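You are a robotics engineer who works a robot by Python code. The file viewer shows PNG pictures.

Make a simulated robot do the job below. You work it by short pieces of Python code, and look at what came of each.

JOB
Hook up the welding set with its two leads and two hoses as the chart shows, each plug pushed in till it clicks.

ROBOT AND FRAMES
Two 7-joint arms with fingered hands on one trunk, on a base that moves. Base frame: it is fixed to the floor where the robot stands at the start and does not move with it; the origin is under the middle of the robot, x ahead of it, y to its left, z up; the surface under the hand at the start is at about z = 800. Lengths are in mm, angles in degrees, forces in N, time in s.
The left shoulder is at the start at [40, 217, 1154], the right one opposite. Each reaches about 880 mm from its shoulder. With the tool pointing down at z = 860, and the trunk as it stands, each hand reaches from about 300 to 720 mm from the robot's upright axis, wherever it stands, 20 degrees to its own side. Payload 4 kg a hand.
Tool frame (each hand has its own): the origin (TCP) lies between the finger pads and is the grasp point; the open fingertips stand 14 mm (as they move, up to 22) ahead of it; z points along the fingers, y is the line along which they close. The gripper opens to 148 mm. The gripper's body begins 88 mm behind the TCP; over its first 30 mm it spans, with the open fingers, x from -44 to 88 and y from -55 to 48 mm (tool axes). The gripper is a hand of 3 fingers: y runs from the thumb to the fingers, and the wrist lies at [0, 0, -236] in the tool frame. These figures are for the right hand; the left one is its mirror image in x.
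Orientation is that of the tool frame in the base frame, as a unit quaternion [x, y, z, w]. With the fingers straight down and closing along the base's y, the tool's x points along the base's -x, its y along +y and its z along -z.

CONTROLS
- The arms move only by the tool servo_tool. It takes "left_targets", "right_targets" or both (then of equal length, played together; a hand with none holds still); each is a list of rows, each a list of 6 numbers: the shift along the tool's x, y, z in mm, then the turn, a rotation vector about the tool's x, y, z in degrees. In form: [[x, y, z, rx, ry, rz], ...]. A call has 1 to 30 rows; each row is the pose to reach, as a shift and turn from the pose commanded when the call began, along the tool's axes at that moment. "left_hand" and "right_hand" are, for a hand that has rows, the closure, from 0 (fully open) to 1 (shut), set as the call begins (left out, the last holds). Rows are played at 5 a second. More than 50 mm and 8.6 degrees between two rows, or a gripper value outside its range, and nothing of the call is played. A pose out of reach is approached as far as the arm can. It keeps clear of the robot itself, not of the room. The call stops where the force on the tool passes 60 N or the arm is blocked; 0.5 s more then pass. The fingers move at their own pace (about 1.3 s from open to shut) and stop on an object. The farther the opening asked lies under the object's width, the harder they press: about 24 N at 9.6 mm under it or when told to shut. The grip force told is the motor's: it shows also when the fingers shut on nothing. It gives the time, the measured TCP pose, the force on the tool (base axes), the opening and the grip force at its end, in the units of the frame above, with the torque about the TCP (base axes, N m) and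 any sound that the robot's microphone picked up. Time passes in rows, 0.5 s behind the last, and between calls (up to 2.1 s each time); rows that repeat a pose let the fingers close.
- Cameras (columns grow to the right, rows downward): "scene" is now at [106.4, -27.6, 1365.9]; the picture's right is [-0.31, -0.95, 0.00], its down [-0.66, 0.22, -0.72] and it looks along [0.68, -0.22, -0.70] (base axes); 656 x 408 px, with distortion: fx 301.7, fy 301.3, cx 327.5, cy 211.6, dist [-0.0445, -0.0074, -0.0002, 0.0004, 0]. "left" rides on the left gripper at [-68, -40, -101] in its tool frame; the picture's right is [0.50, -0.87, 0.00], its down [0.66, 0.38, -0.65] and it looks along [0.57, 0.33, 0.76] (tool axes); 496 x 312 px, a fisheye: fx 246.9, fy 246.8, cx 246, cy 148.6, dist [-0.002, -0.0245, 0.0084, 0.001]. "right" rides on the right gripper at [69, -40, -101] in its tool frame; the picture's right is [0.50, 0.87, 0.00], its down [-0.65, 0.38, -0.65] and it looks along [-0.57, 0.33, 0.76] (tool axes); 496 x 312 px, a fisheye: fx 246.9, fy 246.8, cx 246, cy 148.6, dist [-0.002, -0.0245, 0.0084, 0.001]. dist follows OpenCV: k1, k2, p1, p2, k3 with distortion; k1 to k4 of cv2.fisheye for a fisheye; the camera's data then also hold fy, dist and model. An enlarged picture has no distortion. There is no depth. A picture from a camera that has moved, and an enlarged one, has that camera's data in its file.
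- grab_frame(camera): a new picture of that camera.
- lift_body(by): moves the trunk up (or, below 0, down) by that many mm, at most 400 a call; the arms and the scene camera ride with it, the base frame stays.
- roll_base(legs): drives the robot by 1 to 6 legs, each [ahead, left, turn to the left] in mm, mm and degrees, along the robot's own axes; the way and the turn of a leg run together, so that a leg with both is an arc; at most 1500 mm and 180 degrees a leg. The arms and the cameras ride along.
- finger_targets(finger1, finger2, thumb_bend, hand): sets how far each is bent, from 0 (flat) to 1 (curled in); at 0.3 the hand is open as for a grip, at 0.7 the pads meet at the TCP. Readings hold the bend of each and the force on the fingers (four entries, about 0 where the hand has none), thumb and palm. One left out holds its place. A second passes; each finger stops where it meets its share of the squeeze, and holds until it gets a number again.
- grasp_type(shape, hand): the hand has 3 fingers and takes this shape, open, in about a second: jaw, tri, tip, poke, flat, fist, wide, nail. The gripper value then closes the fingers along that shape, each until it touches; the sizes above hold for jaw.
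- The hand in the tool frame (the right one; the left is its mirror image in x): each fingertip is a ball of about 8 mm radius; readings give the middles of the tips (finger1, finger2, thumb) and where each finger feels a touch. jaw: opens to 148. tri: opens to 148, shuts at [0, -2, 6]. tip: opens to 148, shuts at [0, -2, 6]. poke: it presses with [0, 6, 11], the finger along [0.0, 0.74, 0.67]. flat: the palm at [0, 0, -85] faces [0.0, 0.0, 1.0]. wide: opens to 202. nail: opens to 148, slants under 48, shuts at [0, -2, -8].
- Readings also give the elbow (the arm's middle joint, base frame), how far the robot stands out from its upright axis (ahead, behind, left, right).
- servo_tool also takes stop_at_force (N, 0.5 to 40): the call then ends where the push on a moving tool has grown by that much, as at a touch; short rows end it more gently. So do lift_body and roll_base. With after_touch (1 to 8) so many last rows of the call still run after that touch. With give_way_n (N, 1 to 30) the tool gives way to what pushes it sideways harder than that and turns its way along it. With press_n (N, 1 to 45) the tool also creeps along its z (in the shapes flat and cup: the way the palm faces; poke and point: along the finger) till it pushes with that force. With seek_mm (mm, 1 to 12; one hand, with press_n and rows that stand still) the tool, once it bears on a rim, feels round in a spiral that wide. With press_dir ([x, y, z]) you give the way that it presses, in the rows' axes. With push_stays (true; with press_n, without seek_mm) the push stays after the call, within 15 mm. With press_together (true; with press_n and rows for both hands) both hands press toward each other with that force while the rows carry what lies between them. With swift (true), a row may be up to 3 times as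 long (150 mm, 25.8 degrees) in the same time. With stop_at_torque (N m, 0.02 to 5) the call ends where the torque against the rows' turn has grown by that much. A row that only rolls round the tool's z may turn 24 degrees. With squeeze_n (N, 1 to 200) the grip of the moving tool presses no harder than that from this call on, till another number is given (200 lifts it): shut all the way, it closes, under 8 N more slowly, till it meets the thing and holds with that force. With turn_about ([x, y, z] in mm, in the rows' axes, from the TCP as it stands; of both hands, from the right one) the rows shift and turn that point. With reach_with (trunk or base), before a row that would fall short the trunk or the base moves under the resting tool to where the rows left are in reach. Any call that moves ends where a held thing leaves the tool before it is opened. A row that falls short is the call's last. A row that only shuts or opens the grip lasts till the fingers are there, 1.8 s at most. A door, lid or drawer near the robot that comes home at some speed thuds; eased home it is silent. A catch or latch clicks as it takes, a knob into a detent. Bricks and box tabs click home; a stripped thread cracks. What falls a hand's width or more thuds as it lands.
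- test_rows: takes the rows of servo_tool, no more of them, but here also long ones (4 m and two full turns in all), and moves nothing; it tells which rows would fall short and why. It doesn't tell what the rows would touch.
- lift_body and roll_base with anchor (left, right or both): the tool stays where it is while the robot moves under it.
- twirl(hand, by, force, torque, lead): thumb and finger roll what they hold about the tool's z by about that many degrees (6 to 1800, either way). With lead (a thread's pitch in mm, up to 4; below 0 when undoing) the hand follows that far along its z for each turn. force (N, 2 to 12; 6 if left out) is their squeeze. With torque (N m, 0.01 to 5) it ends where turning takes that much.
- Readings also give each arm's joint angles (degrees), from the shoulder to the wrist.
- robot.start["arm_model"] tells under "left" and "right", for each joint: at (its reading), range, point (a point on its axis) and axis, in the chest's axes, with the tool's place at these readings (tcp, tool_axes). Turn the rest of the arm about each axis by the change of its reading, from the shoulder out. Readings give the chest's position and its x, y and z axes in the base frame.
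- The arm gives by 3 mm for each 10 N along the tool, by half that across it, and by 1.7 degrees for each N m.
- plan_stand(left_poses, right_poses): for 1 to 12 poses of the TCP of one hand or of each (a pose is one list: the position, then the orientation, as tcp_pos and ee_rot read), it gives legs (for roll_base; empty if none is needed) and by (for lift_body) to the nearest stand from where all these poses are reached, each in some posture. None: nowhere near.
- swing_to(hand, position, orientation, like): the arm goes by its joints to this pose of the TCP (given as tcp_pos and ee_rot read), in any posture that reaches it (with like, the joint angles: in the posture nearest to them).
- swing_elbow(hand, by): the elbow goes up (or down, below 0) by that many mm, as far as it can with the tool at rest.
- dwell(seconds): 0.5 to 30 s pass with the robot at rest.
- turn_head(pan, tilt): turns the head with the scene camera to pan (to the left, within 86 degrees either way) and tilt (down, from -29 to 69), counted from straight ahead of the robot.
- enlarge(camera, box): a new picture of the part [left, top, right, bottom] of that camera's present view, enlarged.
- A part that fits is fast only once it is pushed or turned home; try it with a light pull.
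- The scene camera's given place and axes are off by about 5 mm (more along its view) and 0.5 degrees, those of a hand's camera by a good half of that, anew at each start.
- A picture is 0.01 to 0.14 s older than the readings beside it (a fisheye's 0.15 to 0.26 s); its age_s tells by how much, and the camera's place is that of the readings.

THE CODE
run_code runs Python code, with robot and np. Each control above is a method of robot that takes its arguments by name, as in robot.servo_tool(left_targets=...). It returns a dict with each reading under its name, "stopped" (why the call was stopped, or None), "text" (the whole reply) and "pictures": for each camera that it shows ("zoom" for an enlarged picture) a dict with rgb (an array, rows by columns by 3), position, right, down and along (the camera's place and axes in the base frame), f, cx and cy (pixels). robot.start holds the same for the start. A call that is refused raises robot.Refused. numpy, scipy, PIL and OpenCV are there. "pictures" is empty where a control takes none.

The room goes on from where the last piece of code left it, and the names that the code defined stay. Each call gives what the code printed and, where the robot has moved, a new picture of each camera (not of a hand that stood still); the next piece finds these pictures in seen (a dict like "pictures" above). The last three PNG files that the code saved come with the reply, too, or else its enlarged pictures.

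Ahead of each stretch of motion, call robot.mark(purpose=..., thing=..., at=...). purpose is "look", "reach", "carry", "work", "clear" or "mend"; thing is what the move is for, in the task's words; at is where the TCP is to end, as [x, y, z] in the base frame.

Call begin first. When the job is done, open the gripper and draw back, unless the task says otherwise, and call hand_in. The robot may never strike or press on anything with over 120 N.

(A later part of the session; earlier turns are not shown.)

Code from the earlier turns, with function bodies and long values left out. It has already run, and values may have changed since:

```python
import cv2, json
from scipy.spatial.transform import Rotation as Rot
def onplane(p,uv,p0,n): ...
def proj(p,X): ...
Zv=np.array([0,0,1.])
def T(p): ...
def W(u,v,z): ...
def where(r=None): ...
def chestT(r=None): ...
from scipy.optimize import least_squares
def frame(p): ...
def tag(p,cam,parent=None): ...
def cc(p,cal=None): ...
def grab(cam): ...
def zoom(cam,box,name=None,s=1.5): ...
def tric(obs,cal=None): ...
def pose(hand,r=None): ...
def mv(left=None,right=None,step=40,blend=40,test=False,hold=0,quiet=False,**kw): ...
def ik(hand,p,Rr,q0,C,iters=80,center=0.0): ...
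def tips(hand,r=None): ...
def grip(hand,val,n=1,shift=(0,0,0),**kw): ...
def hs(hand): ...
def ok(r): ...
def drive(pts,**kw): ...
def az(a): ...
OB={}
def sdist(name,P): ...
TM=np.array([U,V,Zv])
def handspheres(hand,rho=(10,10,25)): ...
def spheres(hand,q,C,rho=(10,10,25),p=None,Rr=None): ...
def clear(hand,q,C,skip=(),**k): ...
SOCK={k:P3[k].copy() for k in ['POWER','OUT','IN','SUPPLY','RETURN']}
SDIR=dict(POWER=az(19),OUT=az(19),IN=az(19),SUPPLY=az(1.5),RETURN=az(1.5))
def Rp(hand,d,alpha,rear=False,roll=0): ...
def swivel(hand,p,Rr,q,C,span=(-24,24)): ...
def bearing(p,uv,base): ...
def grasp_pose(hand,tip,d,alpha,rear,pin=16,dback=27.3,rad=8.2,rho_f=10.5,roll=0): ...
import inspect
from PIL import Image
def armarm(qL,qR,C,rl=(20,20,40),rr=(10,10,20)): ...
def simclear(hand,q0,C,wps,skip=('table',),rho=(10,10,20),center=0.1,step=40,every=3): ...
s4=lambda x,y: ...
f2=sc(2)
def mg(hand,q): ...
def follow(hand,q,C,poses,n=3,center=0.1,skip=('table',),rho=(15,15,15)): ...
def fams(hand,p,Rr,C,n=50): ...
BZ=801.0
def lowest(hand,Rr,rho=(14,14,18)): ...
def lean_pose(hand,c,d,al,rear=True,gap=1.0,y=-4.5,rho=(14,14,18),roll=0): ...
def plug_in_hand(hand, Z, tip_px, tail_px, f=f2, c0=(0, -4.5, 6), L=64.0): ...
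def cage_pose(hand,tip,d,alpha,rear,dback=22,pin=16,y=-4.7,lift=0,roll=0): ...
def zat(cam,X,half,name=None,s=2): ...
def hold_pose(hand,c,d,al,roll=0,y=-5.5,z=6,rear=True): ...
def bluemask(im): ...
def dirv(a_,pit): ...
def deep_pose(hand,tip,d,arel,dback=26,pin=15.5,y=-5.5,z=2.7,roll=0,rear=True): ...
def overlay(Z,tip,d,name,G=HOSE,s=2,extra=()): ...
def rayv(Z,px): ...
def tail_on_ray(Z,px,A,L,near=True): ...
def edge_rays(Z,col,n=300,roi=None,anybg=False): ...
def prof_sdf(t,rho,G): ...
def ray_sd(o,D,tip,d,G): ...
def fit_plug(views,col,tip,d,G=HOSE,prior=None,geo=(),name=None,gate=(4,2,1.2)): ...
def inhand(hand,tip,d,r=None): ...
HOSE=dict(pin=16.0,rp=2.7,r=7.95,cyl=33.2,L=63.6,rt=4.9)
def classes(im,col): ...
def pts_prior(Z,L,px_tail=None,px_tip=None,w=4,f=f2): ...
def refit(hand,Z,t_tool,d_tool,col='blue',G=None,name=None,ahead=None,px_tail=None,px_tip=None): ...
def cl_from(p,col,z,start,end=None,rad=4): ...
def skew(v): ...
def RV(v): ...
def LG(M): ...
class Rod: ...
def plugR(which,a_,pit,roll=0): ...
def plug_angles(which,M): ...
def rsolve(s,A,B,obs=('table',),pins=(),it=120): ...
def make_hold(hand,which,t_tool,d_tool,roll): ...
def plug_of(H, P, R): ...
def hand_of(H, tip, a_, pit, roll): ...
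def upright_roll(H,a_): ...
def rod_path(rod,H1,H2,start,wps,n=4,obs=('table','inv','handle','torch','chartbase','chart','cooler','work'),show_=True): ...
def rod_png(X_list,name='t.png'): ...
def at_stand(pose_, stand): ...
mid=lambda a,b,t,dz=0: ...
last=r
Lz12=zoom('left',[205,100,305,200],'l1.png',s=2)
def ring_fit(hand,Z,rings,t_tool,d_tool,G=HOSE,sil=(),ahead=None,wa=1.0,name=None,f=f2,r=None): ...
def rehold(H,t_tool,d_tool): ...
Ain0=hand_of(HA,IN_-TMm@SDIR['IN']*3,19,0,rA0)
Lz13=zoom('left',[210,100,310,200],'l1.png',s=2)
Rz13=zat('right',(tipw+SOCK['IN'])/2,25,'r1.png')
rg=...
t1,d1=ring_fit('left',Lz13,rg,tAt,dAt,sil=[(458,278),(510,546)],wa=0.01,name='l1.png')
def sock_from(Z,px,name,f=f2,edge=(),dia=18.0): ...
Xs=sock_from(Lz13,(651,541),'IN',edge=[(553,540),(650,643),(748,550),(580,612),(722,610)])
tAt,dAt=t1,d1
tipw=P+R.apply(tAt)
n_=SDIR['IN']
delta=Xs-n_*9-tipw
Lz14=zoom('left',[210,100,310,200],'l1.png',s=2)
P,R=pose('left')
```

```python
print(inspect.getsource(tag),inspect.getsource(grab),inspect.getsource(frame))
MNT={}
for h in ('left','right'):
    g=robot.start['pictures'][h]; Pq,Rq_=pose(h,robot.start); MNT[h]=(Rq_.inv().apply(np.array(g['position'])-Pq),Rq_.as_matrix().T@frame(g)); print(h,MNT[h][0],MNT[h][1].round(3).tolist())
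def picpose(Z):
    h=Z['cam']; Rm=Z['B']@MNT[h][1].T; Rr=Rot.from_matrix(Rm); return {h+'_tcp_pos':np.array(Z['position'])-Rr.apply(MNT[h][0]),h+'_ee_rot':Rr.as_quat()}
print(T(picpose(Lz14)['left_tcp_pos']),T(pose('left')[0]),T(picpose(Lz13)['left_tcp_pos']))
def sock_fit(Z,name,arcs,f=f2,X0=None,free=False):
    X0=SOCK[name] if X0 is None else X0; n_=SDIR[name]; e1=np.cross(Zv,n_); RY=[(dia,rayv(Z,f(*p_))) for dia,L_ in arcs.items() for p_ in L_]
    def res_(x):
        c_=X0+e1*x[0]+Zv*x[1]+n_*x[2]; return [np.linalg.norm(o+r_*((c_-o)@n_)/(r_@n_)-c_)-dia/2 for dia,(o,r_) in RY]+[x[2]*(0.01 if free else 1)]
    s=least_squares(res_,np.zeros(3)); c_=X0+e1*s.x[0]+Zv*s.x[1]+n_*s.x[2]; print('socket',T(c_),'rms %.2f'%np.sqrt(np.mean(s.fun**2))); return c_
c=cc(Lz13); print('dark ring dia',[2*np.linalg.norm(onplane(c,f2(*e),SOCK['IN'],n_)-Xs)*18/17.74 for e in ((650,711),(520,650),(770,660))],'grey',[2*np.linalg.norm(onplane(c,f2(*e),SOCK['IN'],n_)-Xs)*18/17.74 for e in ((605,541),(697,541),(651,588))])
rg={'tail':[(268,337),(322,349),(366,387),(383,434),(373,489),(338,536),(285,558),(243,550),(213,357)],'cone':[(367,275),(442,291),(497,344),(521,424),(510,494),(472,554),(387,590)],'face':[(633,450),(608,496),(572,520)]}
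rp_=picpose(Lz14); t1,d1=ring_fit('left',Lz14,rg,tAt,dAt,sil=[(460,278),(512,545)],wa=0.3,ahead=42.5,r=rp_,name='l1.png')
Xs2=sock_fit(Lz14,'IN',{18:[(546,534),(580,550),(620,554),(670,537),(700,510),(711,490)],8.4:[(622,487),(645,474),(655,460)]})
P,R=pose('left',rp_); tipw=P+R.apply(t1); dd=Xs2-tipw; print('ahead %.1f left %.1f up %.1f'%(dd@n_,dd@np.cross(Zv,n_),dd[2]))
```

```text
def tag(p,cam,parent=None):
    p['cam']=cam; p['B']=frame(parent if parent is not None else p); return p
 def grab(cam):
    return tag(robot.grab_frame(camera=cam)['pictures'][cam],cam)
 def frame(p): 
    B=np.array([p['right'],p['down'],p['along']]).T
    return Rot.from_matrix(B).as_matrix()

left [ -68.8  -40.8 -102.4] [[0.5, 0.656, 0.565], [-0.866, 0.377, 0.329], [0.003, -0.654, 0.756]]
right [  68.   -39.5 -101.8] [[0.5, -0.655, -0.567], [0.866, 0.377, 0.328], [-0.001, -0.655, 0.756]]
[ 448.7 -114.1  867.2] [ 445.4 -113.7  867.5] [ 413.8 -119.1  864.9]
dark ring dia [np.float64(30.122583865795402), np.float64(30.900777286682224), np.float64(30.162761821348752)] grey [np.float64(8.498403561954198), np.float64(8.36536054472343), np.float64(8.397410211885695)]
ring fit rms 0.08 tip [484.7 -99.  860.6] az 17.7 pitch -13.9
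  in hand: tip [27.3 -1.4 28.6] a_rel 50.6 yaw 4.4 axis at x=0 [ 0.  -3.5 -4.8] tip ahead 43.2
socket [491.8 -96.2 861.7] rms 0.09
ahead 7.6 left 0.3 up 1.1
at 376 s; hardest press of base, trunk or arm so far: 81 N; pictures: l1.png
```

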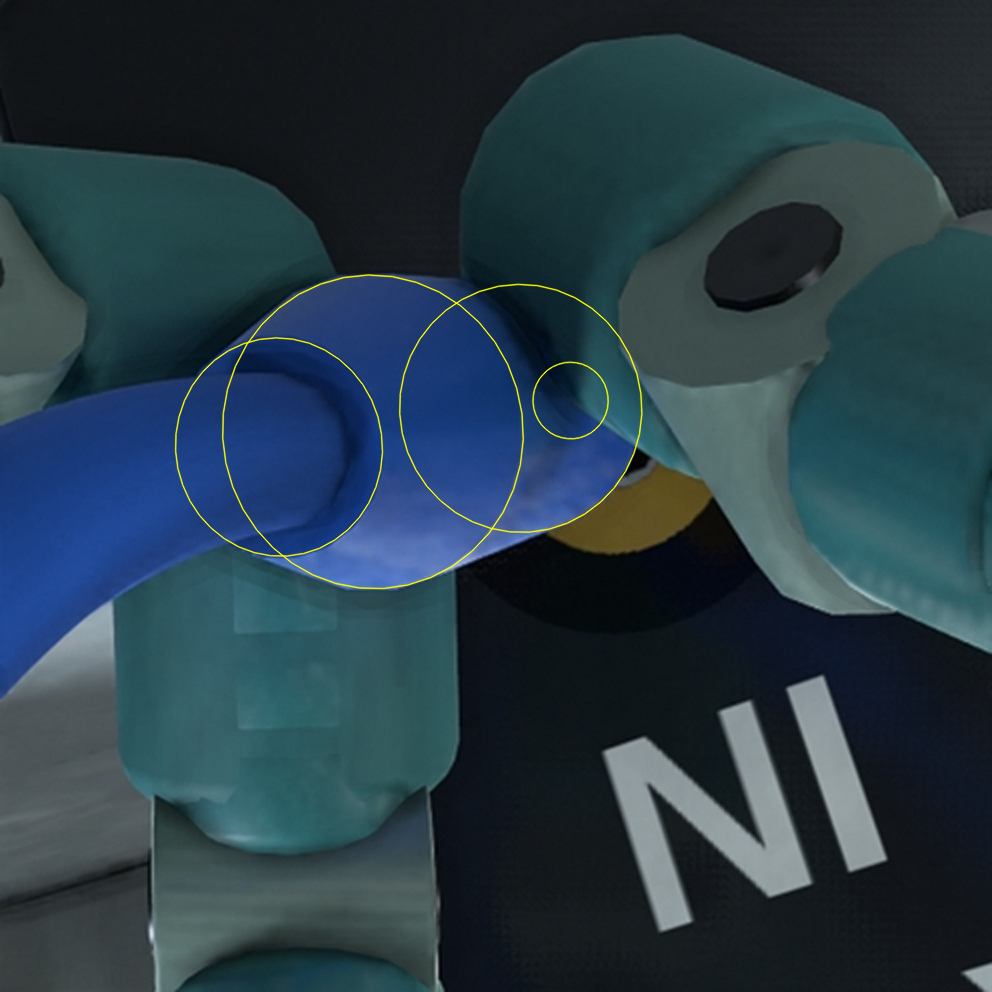

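```python
tAt,dAt=t1,d1
def rel(hand,shifts,rots=None,about=None,**kw):
    # world shifts (cumulative) and world rotation vectors in degrees; about: world point that rides with the tool
    P,R=pose(hand); rows=[]
    for i,s_ in enumerate(shifts):
        rv=np.zeros(3) if rots is None else np.array(rots[i],float)
        rows.append([float(x) for x in np.r_[R.inv().apply(s_),R.inv().apply(rv)]])
    if about is not None: kw['turn_about']=[float(x) for x in R.inv().apply(about-P)]
    if 'press_dir' in kw: kw['press_dir']=[float(x) for x in R.inv().apply(kw['press_dir'])]
    r=robot.servo_tool(**{hand+'_targets':rows},**kw); globals()['last']=r
    P2=pose(hand)[0]; print('moved',T(P2-P),'|',r['stopped'],'| heard',r.get('heard'),'| F',T(np.array(r.get(hand+'_mean force',r[hand+'_contact_force'])))); hs(hand)
    extra=[l for l in r['text'].split('\n') if ':' not in l or l.startswith(('seek','press','heard','the '))]
    if extra: print('   ',extra)
    return r
off=Zv*1.1+np.cross(Zv,n_)*0.3
r=rel('left',[off+n_*x for x in (2,4,5.5,7,8,9,10,11,12,13,14)],stop_at_force=3.0)
Lz15=zoom('left',[210,100,310,200],'l1.png',s=2)
```

```text
moved [4.4 3.3 1.3] | stopped in row 4 (right hand): the held thing left the tool; the commanded pose is now the measured one | heard thud | F [-0.1  0.5  0.1]
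   left w 14.0 F 11.2 bend [0.71, 0.71, 0.66] ff [7.2, 11.2, 0.0, 0.0, 10.9, 0.1] tips [[-6.6, 4.9, 2.3], [5.8, 7.7, 1.9], [0.1, -16.4, 5.8]] force [-0.1  0.5  0.1] tq [0.04, -0.02, -0.01]
    ['heard: thud']
at 378 s; hardest press of base, trunk or arm so far: 81 N; pictures: scene, right, left, l1.png
```

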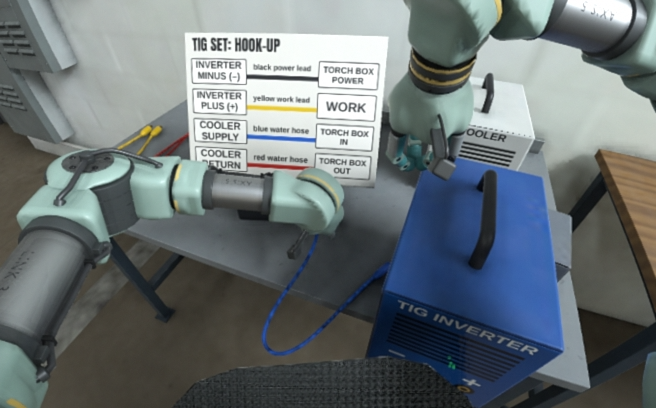

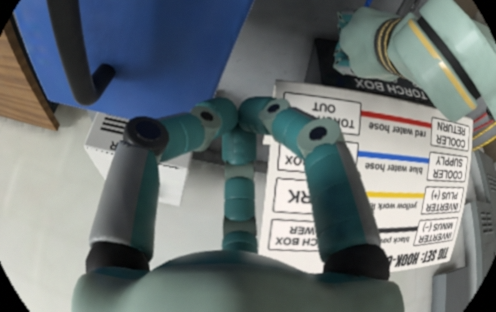

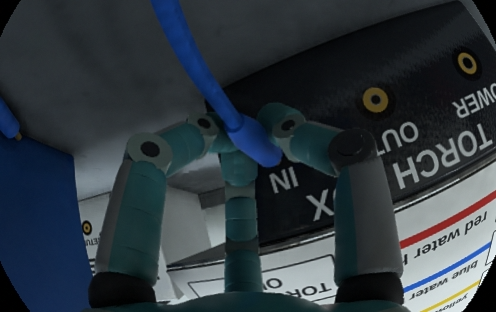

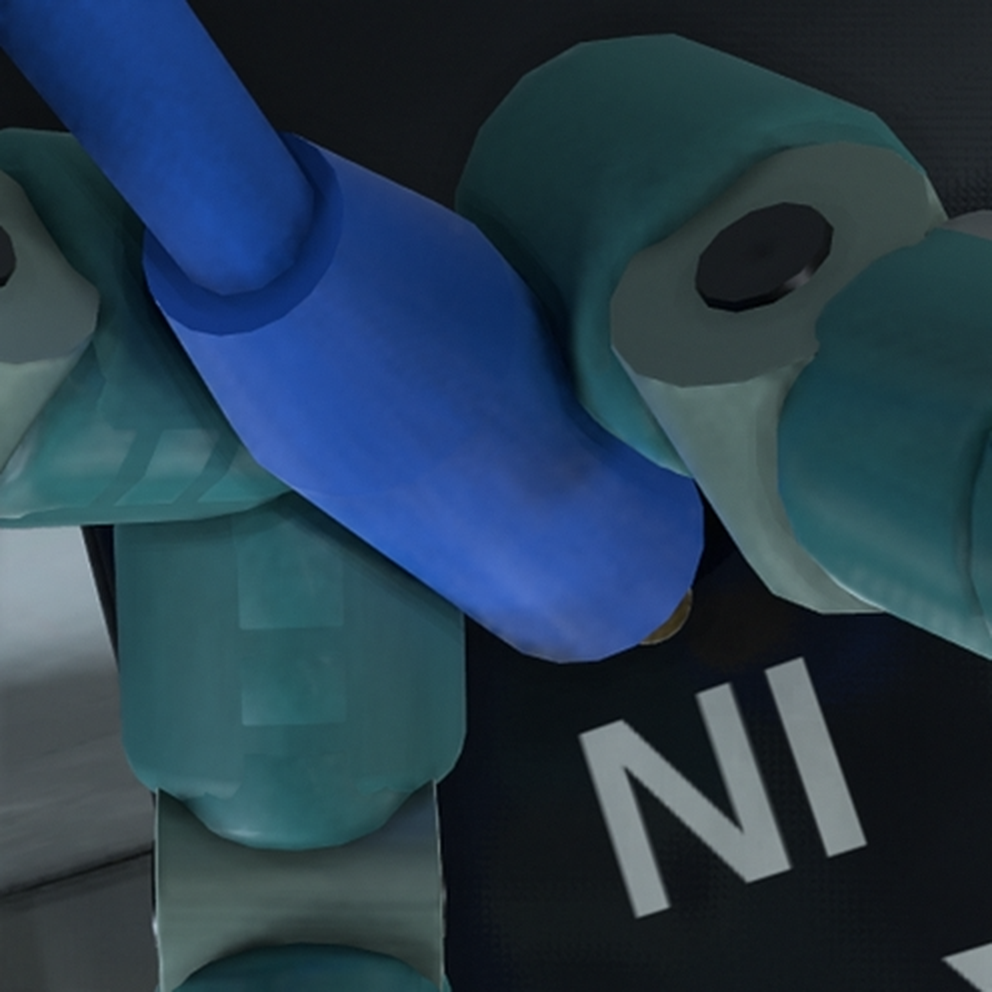

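```python
print(last['text'])
rg={'tail':[(297,133),(332,165),(343,205),(325,275),(275,322),(222,335),(175,322),(148,285),(145,235)],'cone':[(477,223),(262,463)],'face':[(700,490),(703,540),(685,598),(640,643),(565,663),(520,653)]}
rp_=picpose(Lz15); ar=np.radians(25); d0=np.array([np.cos(ar),0,np.sin(ar)])
t1,d1=ring_fit('left',Lz15,rg,np.array([0,-3,-2])+d0*42,d0,sil=[(400,562),(460,608)],wa=0.05,ahead=42.5,r=rp_,name='l1.png')
Sg=grab('scene'); Sz=zoom('scene',[240,225,420,375],'s1.png',s=1.5)
```

```text
time_s: 377.4
left_tcp_pos: [395.8, -240.6, 868.8]
left_ee_rot: [0.948, 0.032, 0.316, 0.006]
left_contact_force: [0.1, 0.5, 0.1]
left_torque: [0.04, -0.02, -0.01]
left_grip_width: 14.0
left_grip_force: 11.2
left_shape: jaw
left_bend: [0.71, 0.71, 0.66]
left_finger forces: [7.2, 11.2, 0.0, 0.0, 10.9, 0.1]
left_fingertips: [[-6.6, 4.9, 2.3], [5.8, 7.7, 1.9], [0.1, -16.4, 5.8]]
left_touch: [[-3.5, 3.0, 1.0], [4.3, 2.9, 2.3], [1.2, -13.2, 1.9]]
left_joint angles: [85.6, 11.6, -102.3, 99.7, 71.5, -89.0, 29.3]
left_elbow: [170.5, 21.3, 1121.0]
right_tcp_pos: [295.5, -389.2, 1111.8]
right_ee_rot: [0.236, 0.954, 0.008, 0.187]
right_contact_force: [-0.6, -0.4, 0.5]
right_torque: [-0.01, 0.03, 0.03]
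right_grip_width: 6.5
right_grip_force: 0.1
right_shape: jaw
right_bend: [0.7, 0.69, 0.67]
right_finger forces: [0.0, 0.0, 0.0, 0.0, 0.0, 0.0]
right_fingertips: [[7.7, 4.3, 6.6], [-7.2, 4.2, 5.9], [-0.4, -12.1, 4.9]]
right_joint angles: [111.1, 34.5, -80.6, 119.0, -135.4, 134.2, 160.8]
right_elbow: [215.5, -644.4, 1274.2]
left joints allow a turn about the tool's z of: [220.0, -190.0]
trunk travel left (down, up): [-327.0, 178.0]
robot x, y, heading: [-180.5, -305.8, 9.8]
stands out: [604.0, 276.0, 320.0, 467.0]
chest position: [-176.6, -305.3, 1155.2]
chest axes: [[0.9863, 0.1646, -0.0047], [-0.1646, 0.9864, 0.0007], [0.0048, 0.0001, 1.0]]
head pan, tilt: [-5.0, 45.0]
heard: thud
hardest press of base, trunk or arm so far: 81 N
stops so far: 1
stopped in row 4 (right hand): the held thing left the tool; the commanded pose is now the measured one
ring fit rms 0.09 tip [484.  -96.5 878.6] az 17.1 pitch 8.9
  in hand: tip [35.1 -2.9 14. ] a_rel 27.9 yaw 4.7 axis at x=0 [ 0.  -5.8 -4.7] tip ahead 39.9
at 378 s; hardest press of base, trunk or arm so far: 81 N; pictures: l1.png, s1.png
```

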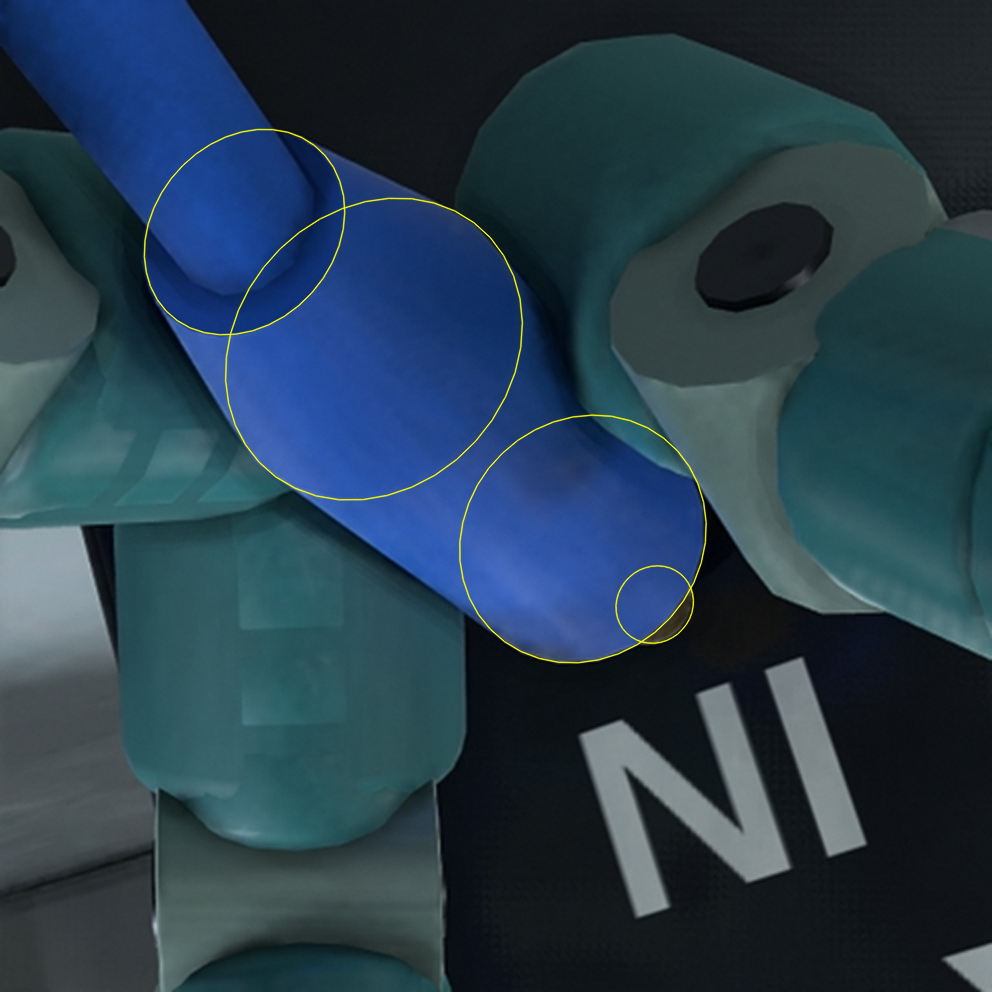

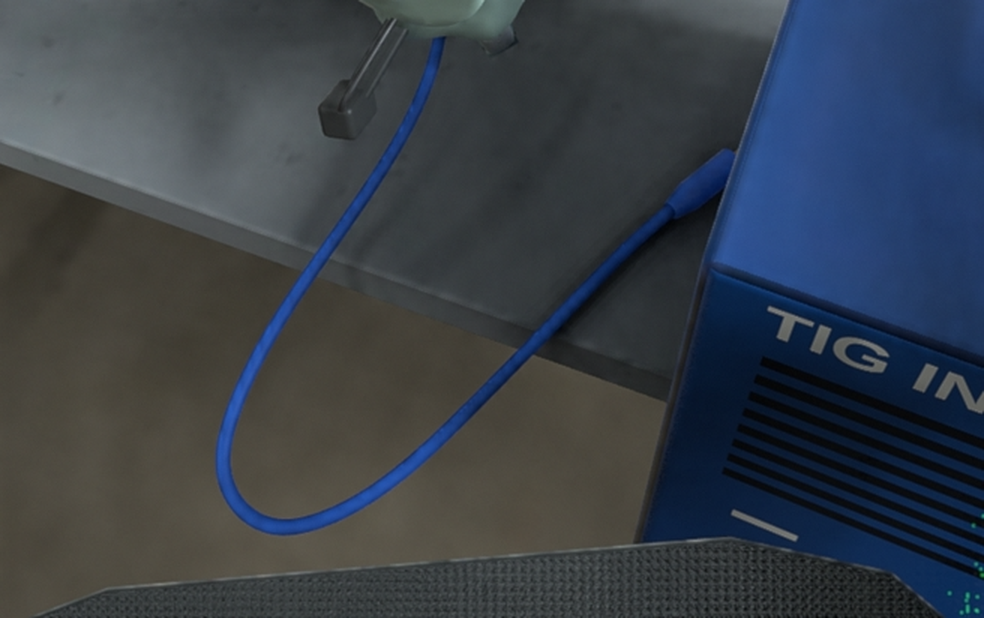

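```python
tAt,dAt=t1,d1; P,R=pose('left',rp_); tipw=P+R.apply(tAt); lf=np.cross(Zv,n_)
Xs3=(Xs+Xs2)/2; delta=Xs3-n_*6-tipw; print(T(delta))
rv=lf*6.0+Zv*1.5
r=rel('left',[delta*t for t in (.33,.66,1,1)],[rv*t for t in (.33,.66,1,1)],about=pose('left')[0]+R.apply(tAt))
Lz16=zoom('left',[210,100,310,200],'l1.png',s=2)
rp_=picpose(Lz16); P,R=pose('left',rp_)
def overlay2(Z,tip,d,name,G=None,sock=None,n=None):
    overlay(Z,tip,d,name,G or HOSE)
    if sock is not None:
        im=np.array(Image.open(name)); e1=np.cross(Zv,n); th=np.linspace(0,2*np.pi,60); s_=im.shape[0]/Z['rgb'].shape[0]
        for r_ in (3.7,9,15.1):
            px=(proj(cc(Z),sock+r_*(np.cos(th)[:,None]*e1+np.sin(th)[:,None]*Zv))+.5)*s_-.5; cv2.polylines(im,[np.round(px*8).astype(np.int32)],True,(255,0,0),1,cv2.LINE_AA,3)
        Image.fromarray(im).save(name)
overlay2(Lz16,P+R.apply(tAt),R.apply(dAt),'l2.png',sock=Xs3,n=n_)
```

```text
[  2.2  -2.  -17.6]
moved [  0.7  -4.1 -13.6] | None | heard None | F [ 0.3 -0.4 -0.3]
   left w 0.0 F 6.6 bend [0.69, 0.69, 0.7] ff [0.0, 0.4, 0.0, 0.0, 2.2, 0.0] tips [[-7.0, 4.8, 6.5], [6.4, 4.7, 7.5], [0.0, -7.3, 6.9]] force [ 0.3 -0.4 -0.3] tq [-0.01, -0.03, -0.02]
at 379 s; hardest press of base, trunk or arm so far: 81 N; pictures: scene, left, l1.png, l2.png
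```

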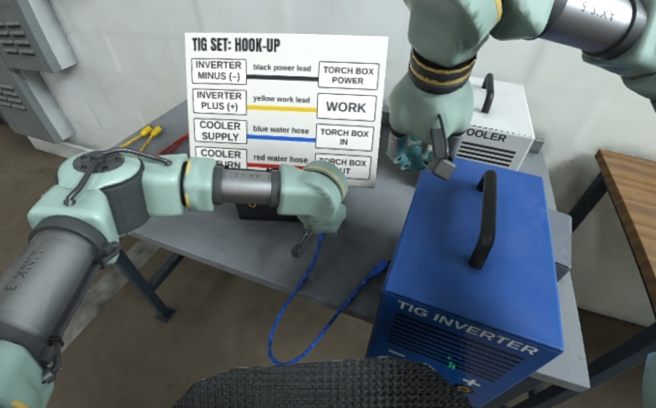

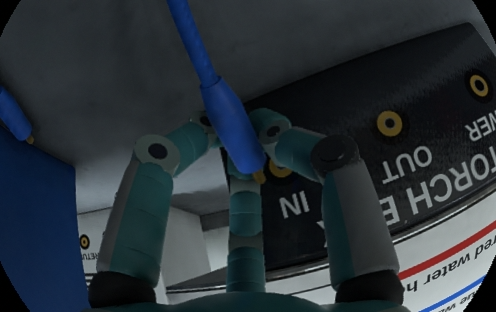

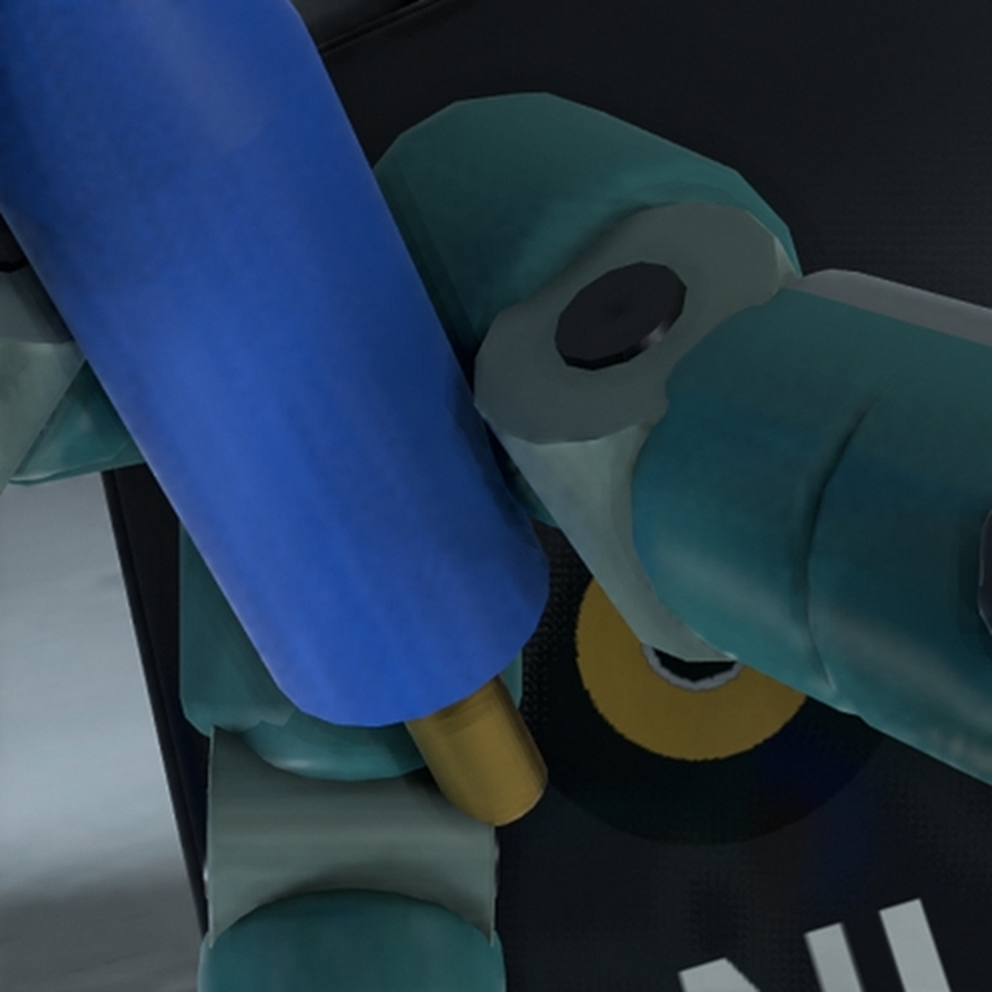

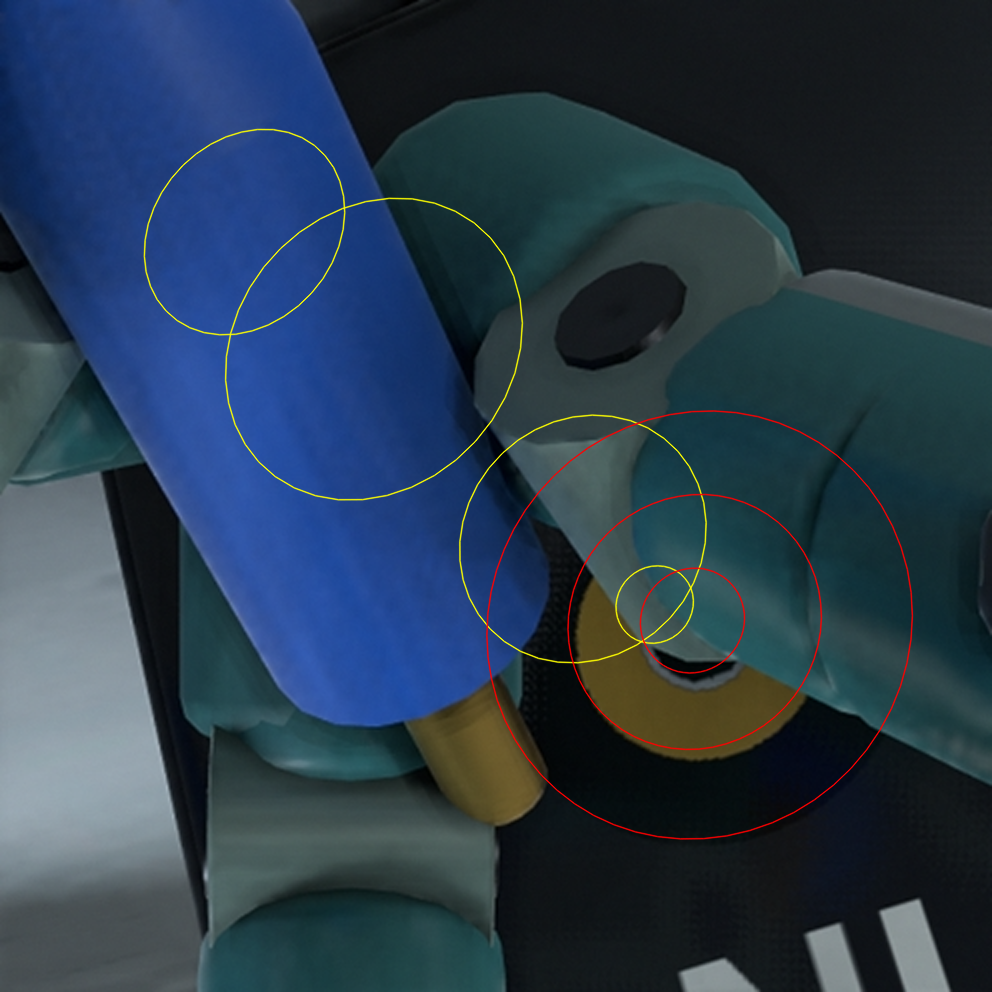

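```python
where()
for c in ['scene','left','right']:
    r=robot.grab_frame(camera=c)
    from PIL import Image
    Image.fromarray(r['pictures'][c]['rgb']).resize((r['pictures'][c]['rgb'].shape[1]*2,r['pictures'][c]['rgb'].shape[0]*2),Image.BICUBIC).save(f'/tmp/now_{c}.png')
print(r['text'])
```

```text
taken
at 379 s; hardest press of base, trunk or arm so far: 81 N; pictures: now_scene.png, now_left.png, now_right.png
```

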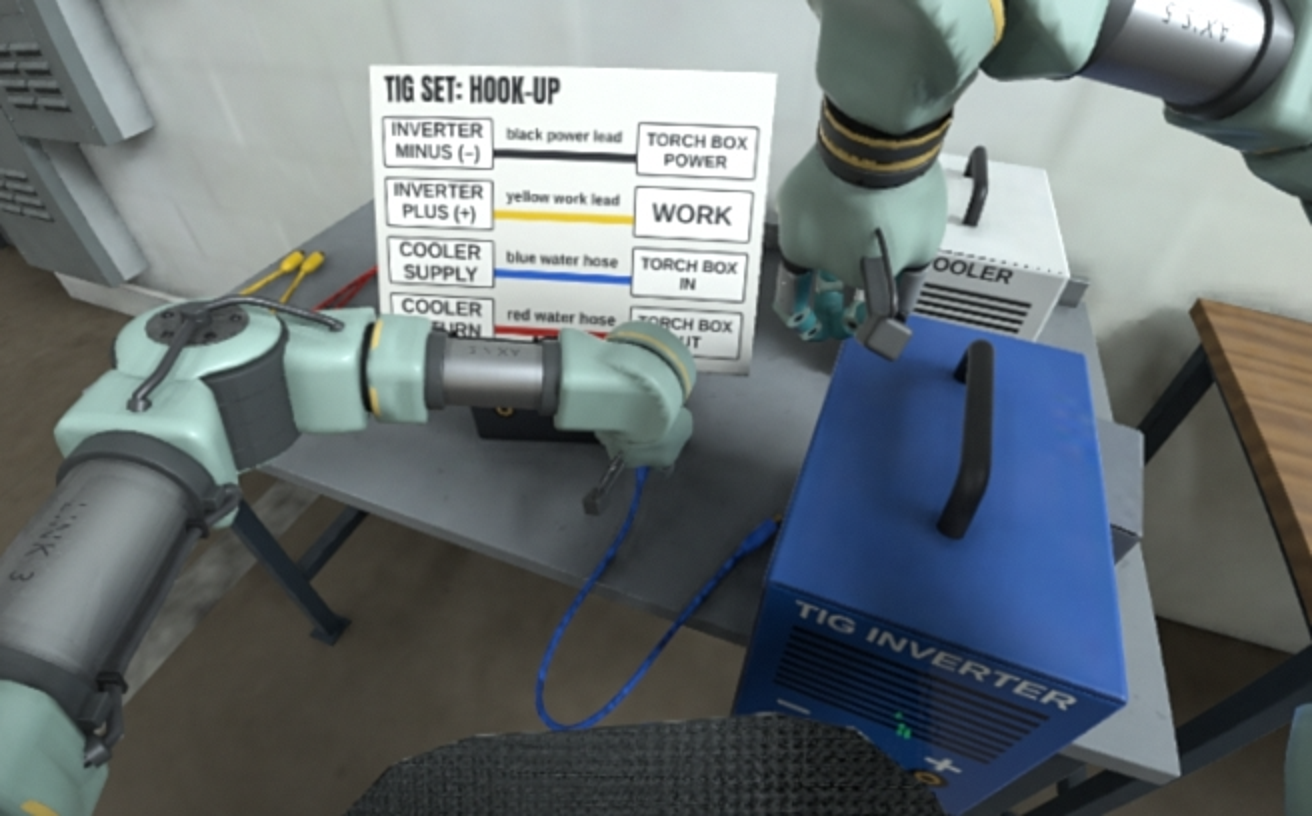

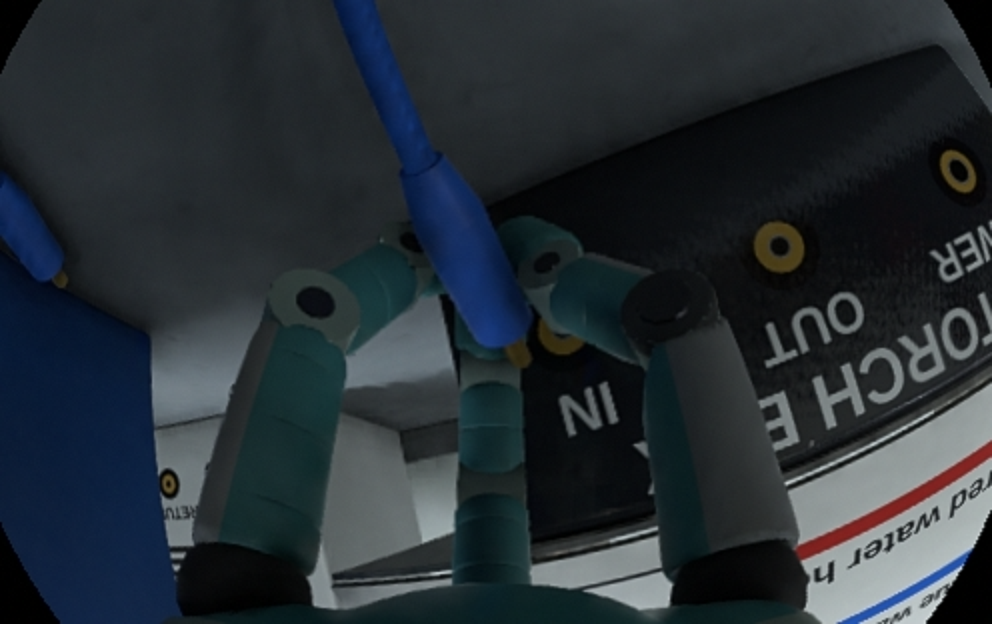

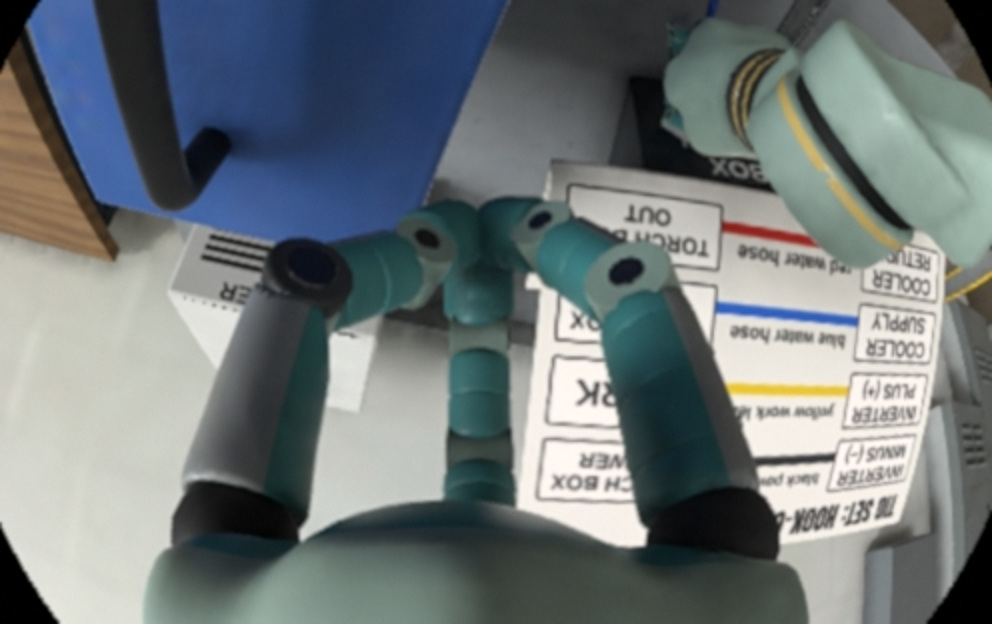

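```python
ZL=zoom('left',[170,40,320,190],'zl.png',2)
ZS=zoom('scene',[240,190,410,380],'zs.png',2)
print(ZL['rgb'].shape, ZS['rgb'].shape)
P,R=pose('left'); print(T(P),[T(R.apply(e)).round(2) for e in np.eye(3)], T(tips('left')) if False else [T(t) for t in tips('left')])
```

```text
(496, 496, 3) (412, 656, 3)
[ 450.5 -114.5  855.2] [array([0.8, 0.3, 0.5]), array([ 0.4, -0.9,  0. ]), array([ 0.5,  0.2, -0.9])] [array([ 450. , -120.2,  846.2]), array([ 461. , -115.4,  852.2]), array([ 451. , -106.6,  849.1])]
at 379 s; hardest press of base, trunk or arm so far: 81 N; pictures: zl.png, zs.png
```

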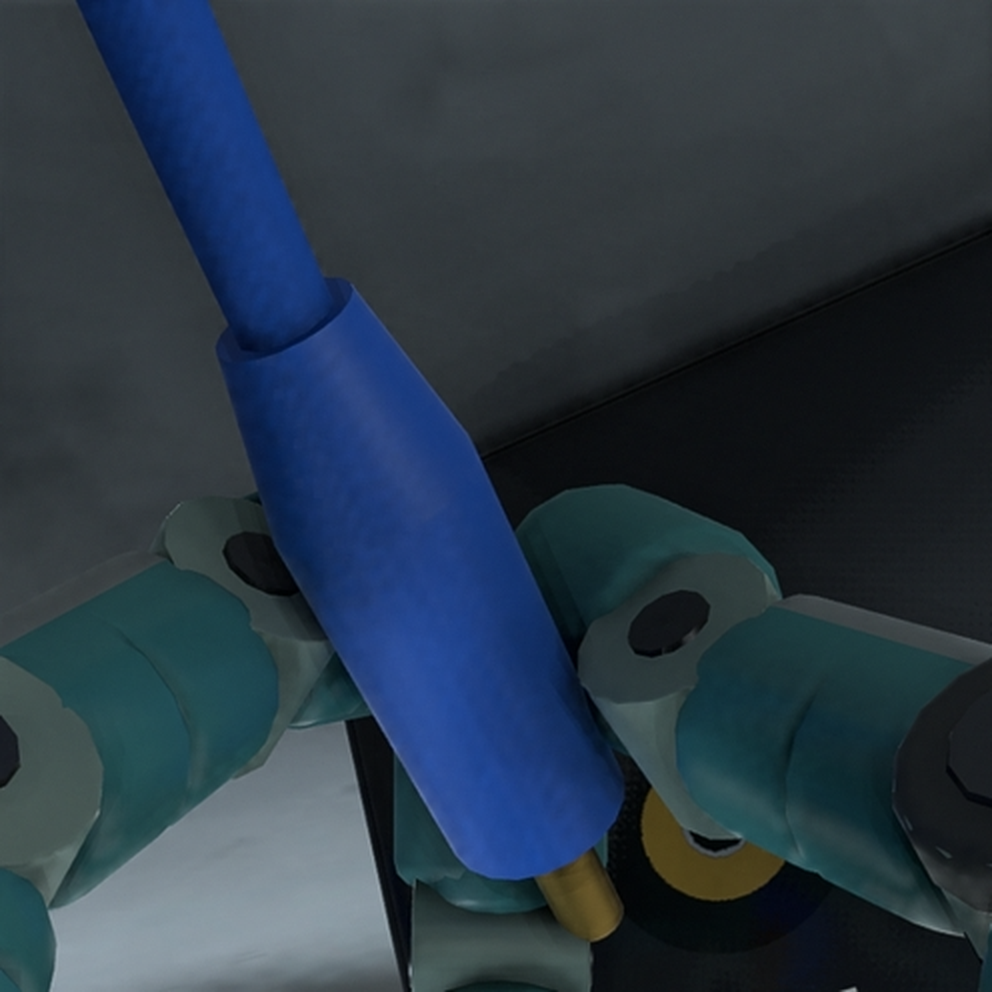

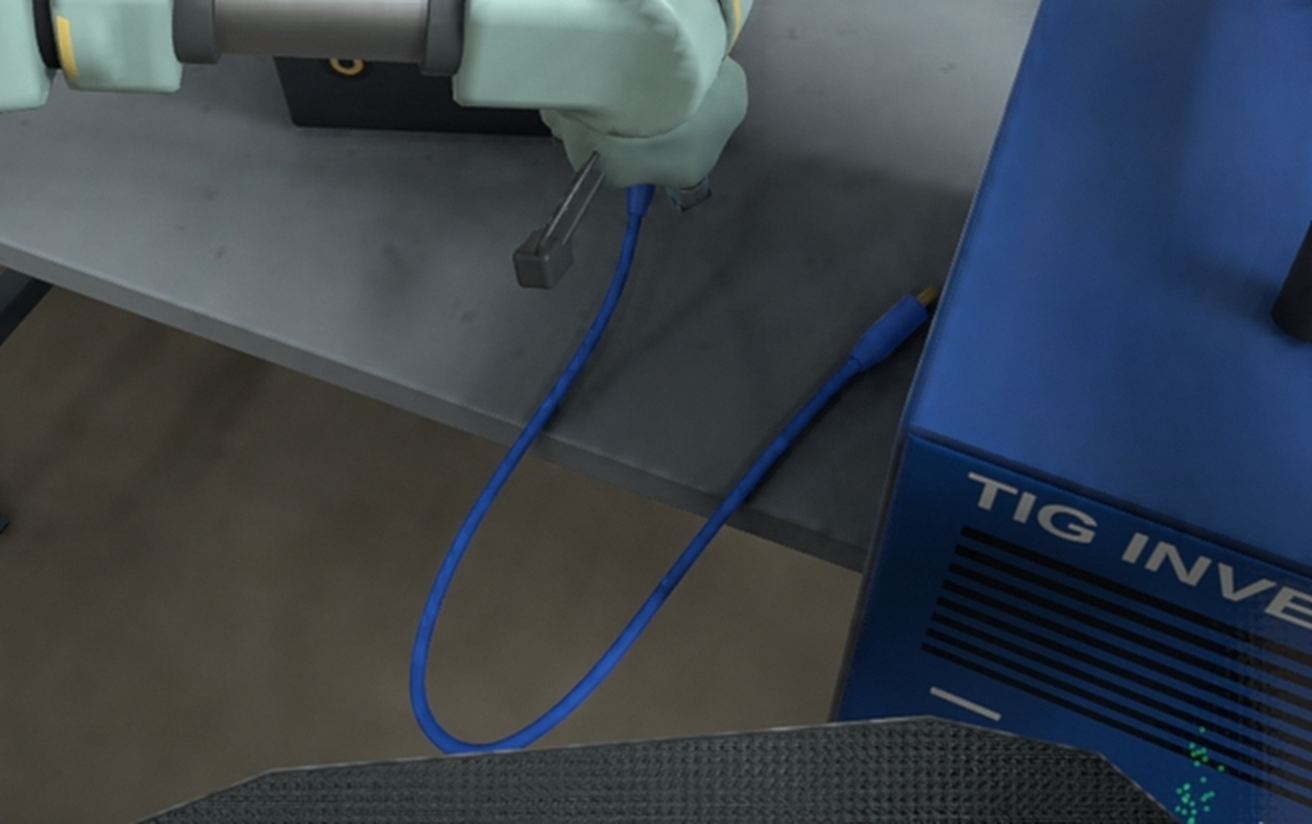

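```python
rings={'tail':[(218,345),(225,360),(250,366),(290,350),(330,322),(352,297),(348,281)],'face':[(470,868),(500,878),(545,872),(585,853),(615,825),(623,800)],'tip':[(595,940),(615,932),(623,915)]}
sil=[(300,600),(370,712),(430,808),(490,470),(550,600),(600,722)]
t0=np.array([25,-5,-25.]); d0=np.array([.95,-.2,-.2])
tA,dA=ring_fit('left',ZL,rings,t0,d0,sil=sil,wa=0.0,name='o.png',r=picpose(ZL))
P,R=pose('left',picpose(ZL)); tipA=P+R.apply(tA); dAw=R.apply(dA); print(T(tipA),T(tipA-dAw*63.6),T(dAw*100))
```

```text
ring fit rms 0.17 tip [ 466.6 -113.1  875.2] az 12.1 pitch 28.5
  in hand: tip [ 21.8   2.3 -10.8] a_rel 2.4 yaw 9.9 axis at x=0 [  0.   -1.5 -11.7] tip ahead 22.1
[ 466.6 -113.1  875.2] [ 411.9 -124.8  844.9] [86.  18.4 47.7]
at 379 s; hardest press of base, trunk or arm so far: 81 N; pictures: o.png
```

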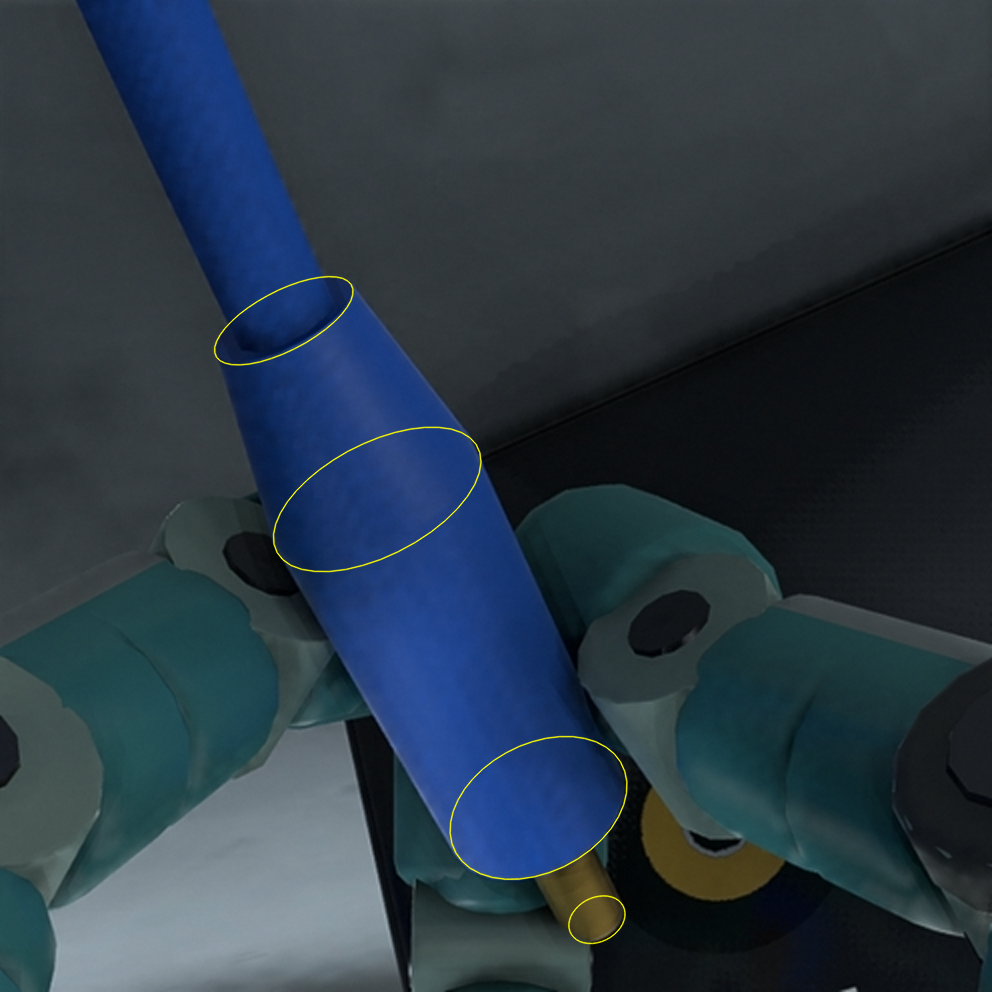

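```python
C=chestT(); qL=np.array(last['left_joint angles'])
d1=az(14)
R1=Rp('left',d1,0,True); P1=W(440,-136,BZ+8.4+6+2.5)
P,R=pose('left')
print([T(R1.apply(e)).round(2) for e in np.eye(3)])
wps=[(W(446,-124,835),Rp('left',az(17),16,True)),(P1,R1)]
simclear('left',qL,C,wps,rho=(10,10,10),step=12,every=1)
print(clear('left',ik('left',P1,R1,qL,C)[0],C,skip=('table',),rho=(82,82,82)))
for k in OB: print(k,OB[k][0].round(),OB[k][2].round())
```

```text
[array([1. , 0.2, 0. ]), array([ 0.2, -1. ,  0. ]), array([ 0.,  0., -1.])]
0 tcp [ 447. -116.  853.] err 0 q [  85.    9. -101.   91.   82.  -87.   21.] mg 32 elb [ 167.   56. 1120.] [(23, 'torch', 'finger'), (30, 'chartbase', 'finger')]
1 tcp [ 446. -120.  844.] err 0 q [  85.    8. -100.   86.   89.  -86.   11.] mg 31 elb [ 172.   48. 1119.] [(20, 'torch', 'finger'), (34, 'chartbase', 'finger')]
2 tcp [ 445. -125.  835.] err 0 q [ 84.   5. -99.  78.  98. -87.   3.] mg 28 elb [ 178.   35. 1116.] [(17, 'torch', 'finger'), (32, 'chart', 'finger')]
3 tcp [ 443. -130.  827.] err 0 q [ 84.   3. -98.  70. 106. -90.  -5.] mg 26 elb [ 186.   19. 1111.] [(16, 'torch', 'finger'), (25, 'chartbase', 'finger')]
4 tcp [ 441. -134.  821.] err 0 q [ 83.  -0. -98.  62. 113. -94. -11.] mg 23 elb [ 193.    1. 1106.] [(16, 'torch', 'finger'), (21, 'chartbase', 'finger')]
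5 tcp [ 440. -136.  818.] err 0 q [ 82.  -2. -97.  58. 116. -96. -13.] mg 21 elb [ 196.   -9. 1103.] [(15, 'torch', 'finger'), (20, 'chartbase', 'finger')]
worst (15, 'torch', 'finger', 5)
[(6, 'torch', 'finger'), (20, 'chartbase', 'finger'), (21, 'chart', 'body')]
inv [ 370. -394.  926.] [158.  99. 125.]
handle [ 370. -394. 1078.] [93. 11. 26.]
cooler [ 874. -397.  911.] [154. 105. 109.]
chandle [ 874. -397. 1045.] [90. 11. 26.]
work [ 557. -566.  855.] [78. 49. 54.]
table [665.  25. 779.] [380. 705.  22.]
torch [556.  16. 866.] [ 97. 134.  65.]
chartbase [559.  21. 933.] [100. 212.   3.]
chart [ 539.   14. 1065.] [149. 212.   3.]
at 379 s; hardest press of base, trunk or arm so far: 81 N; pictures: none, as the robot has not moved
```

```python
robot.mark(purpose='mend',thing='blue water hose',at=[float(x) for x in P1])
ok(mv(left=wps,step=10,quiet=True))
grip('left',0.76,n=2)
ZL=zoom('left',[150,20,350,220],'zl.png',2)
```

```text
left at [ 440.4 -136.9  818.2] err [ 0.4 -0.9  0.3] deg 0.4 elbow [ 192.6   -8.4 1104.6] q [82.3, -1.3, -96.5, 59.4, 116.1, -96.8, -12.1]
t 382.3 stopped: None | base [ -80. -346.] 27.3 | L [ 440.2 -136.7  818.3] F [ 0.4  0.2 -0.7] | R [ 399.  -282.7 1111.7] F [ 0.6  0.6 -0.1]
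   left w 35.4 F 0.0 bend [0.61, 0.61, 0.6] ff [0.0, 0.0, 0.0, 0.1, 0.0, 0.1] tips [[-22.1, 13.2, 6.0], [22.2, 12.4, 5.8], [-1.1, -24.8, 4.9]] force [ 0.4  0.2 -0.7] tq [0.0, 0.02, 0.0]
at 382 s; hardest press of base, trunk or arm so far: 81 N; pictures: scene, left, zl.png
```

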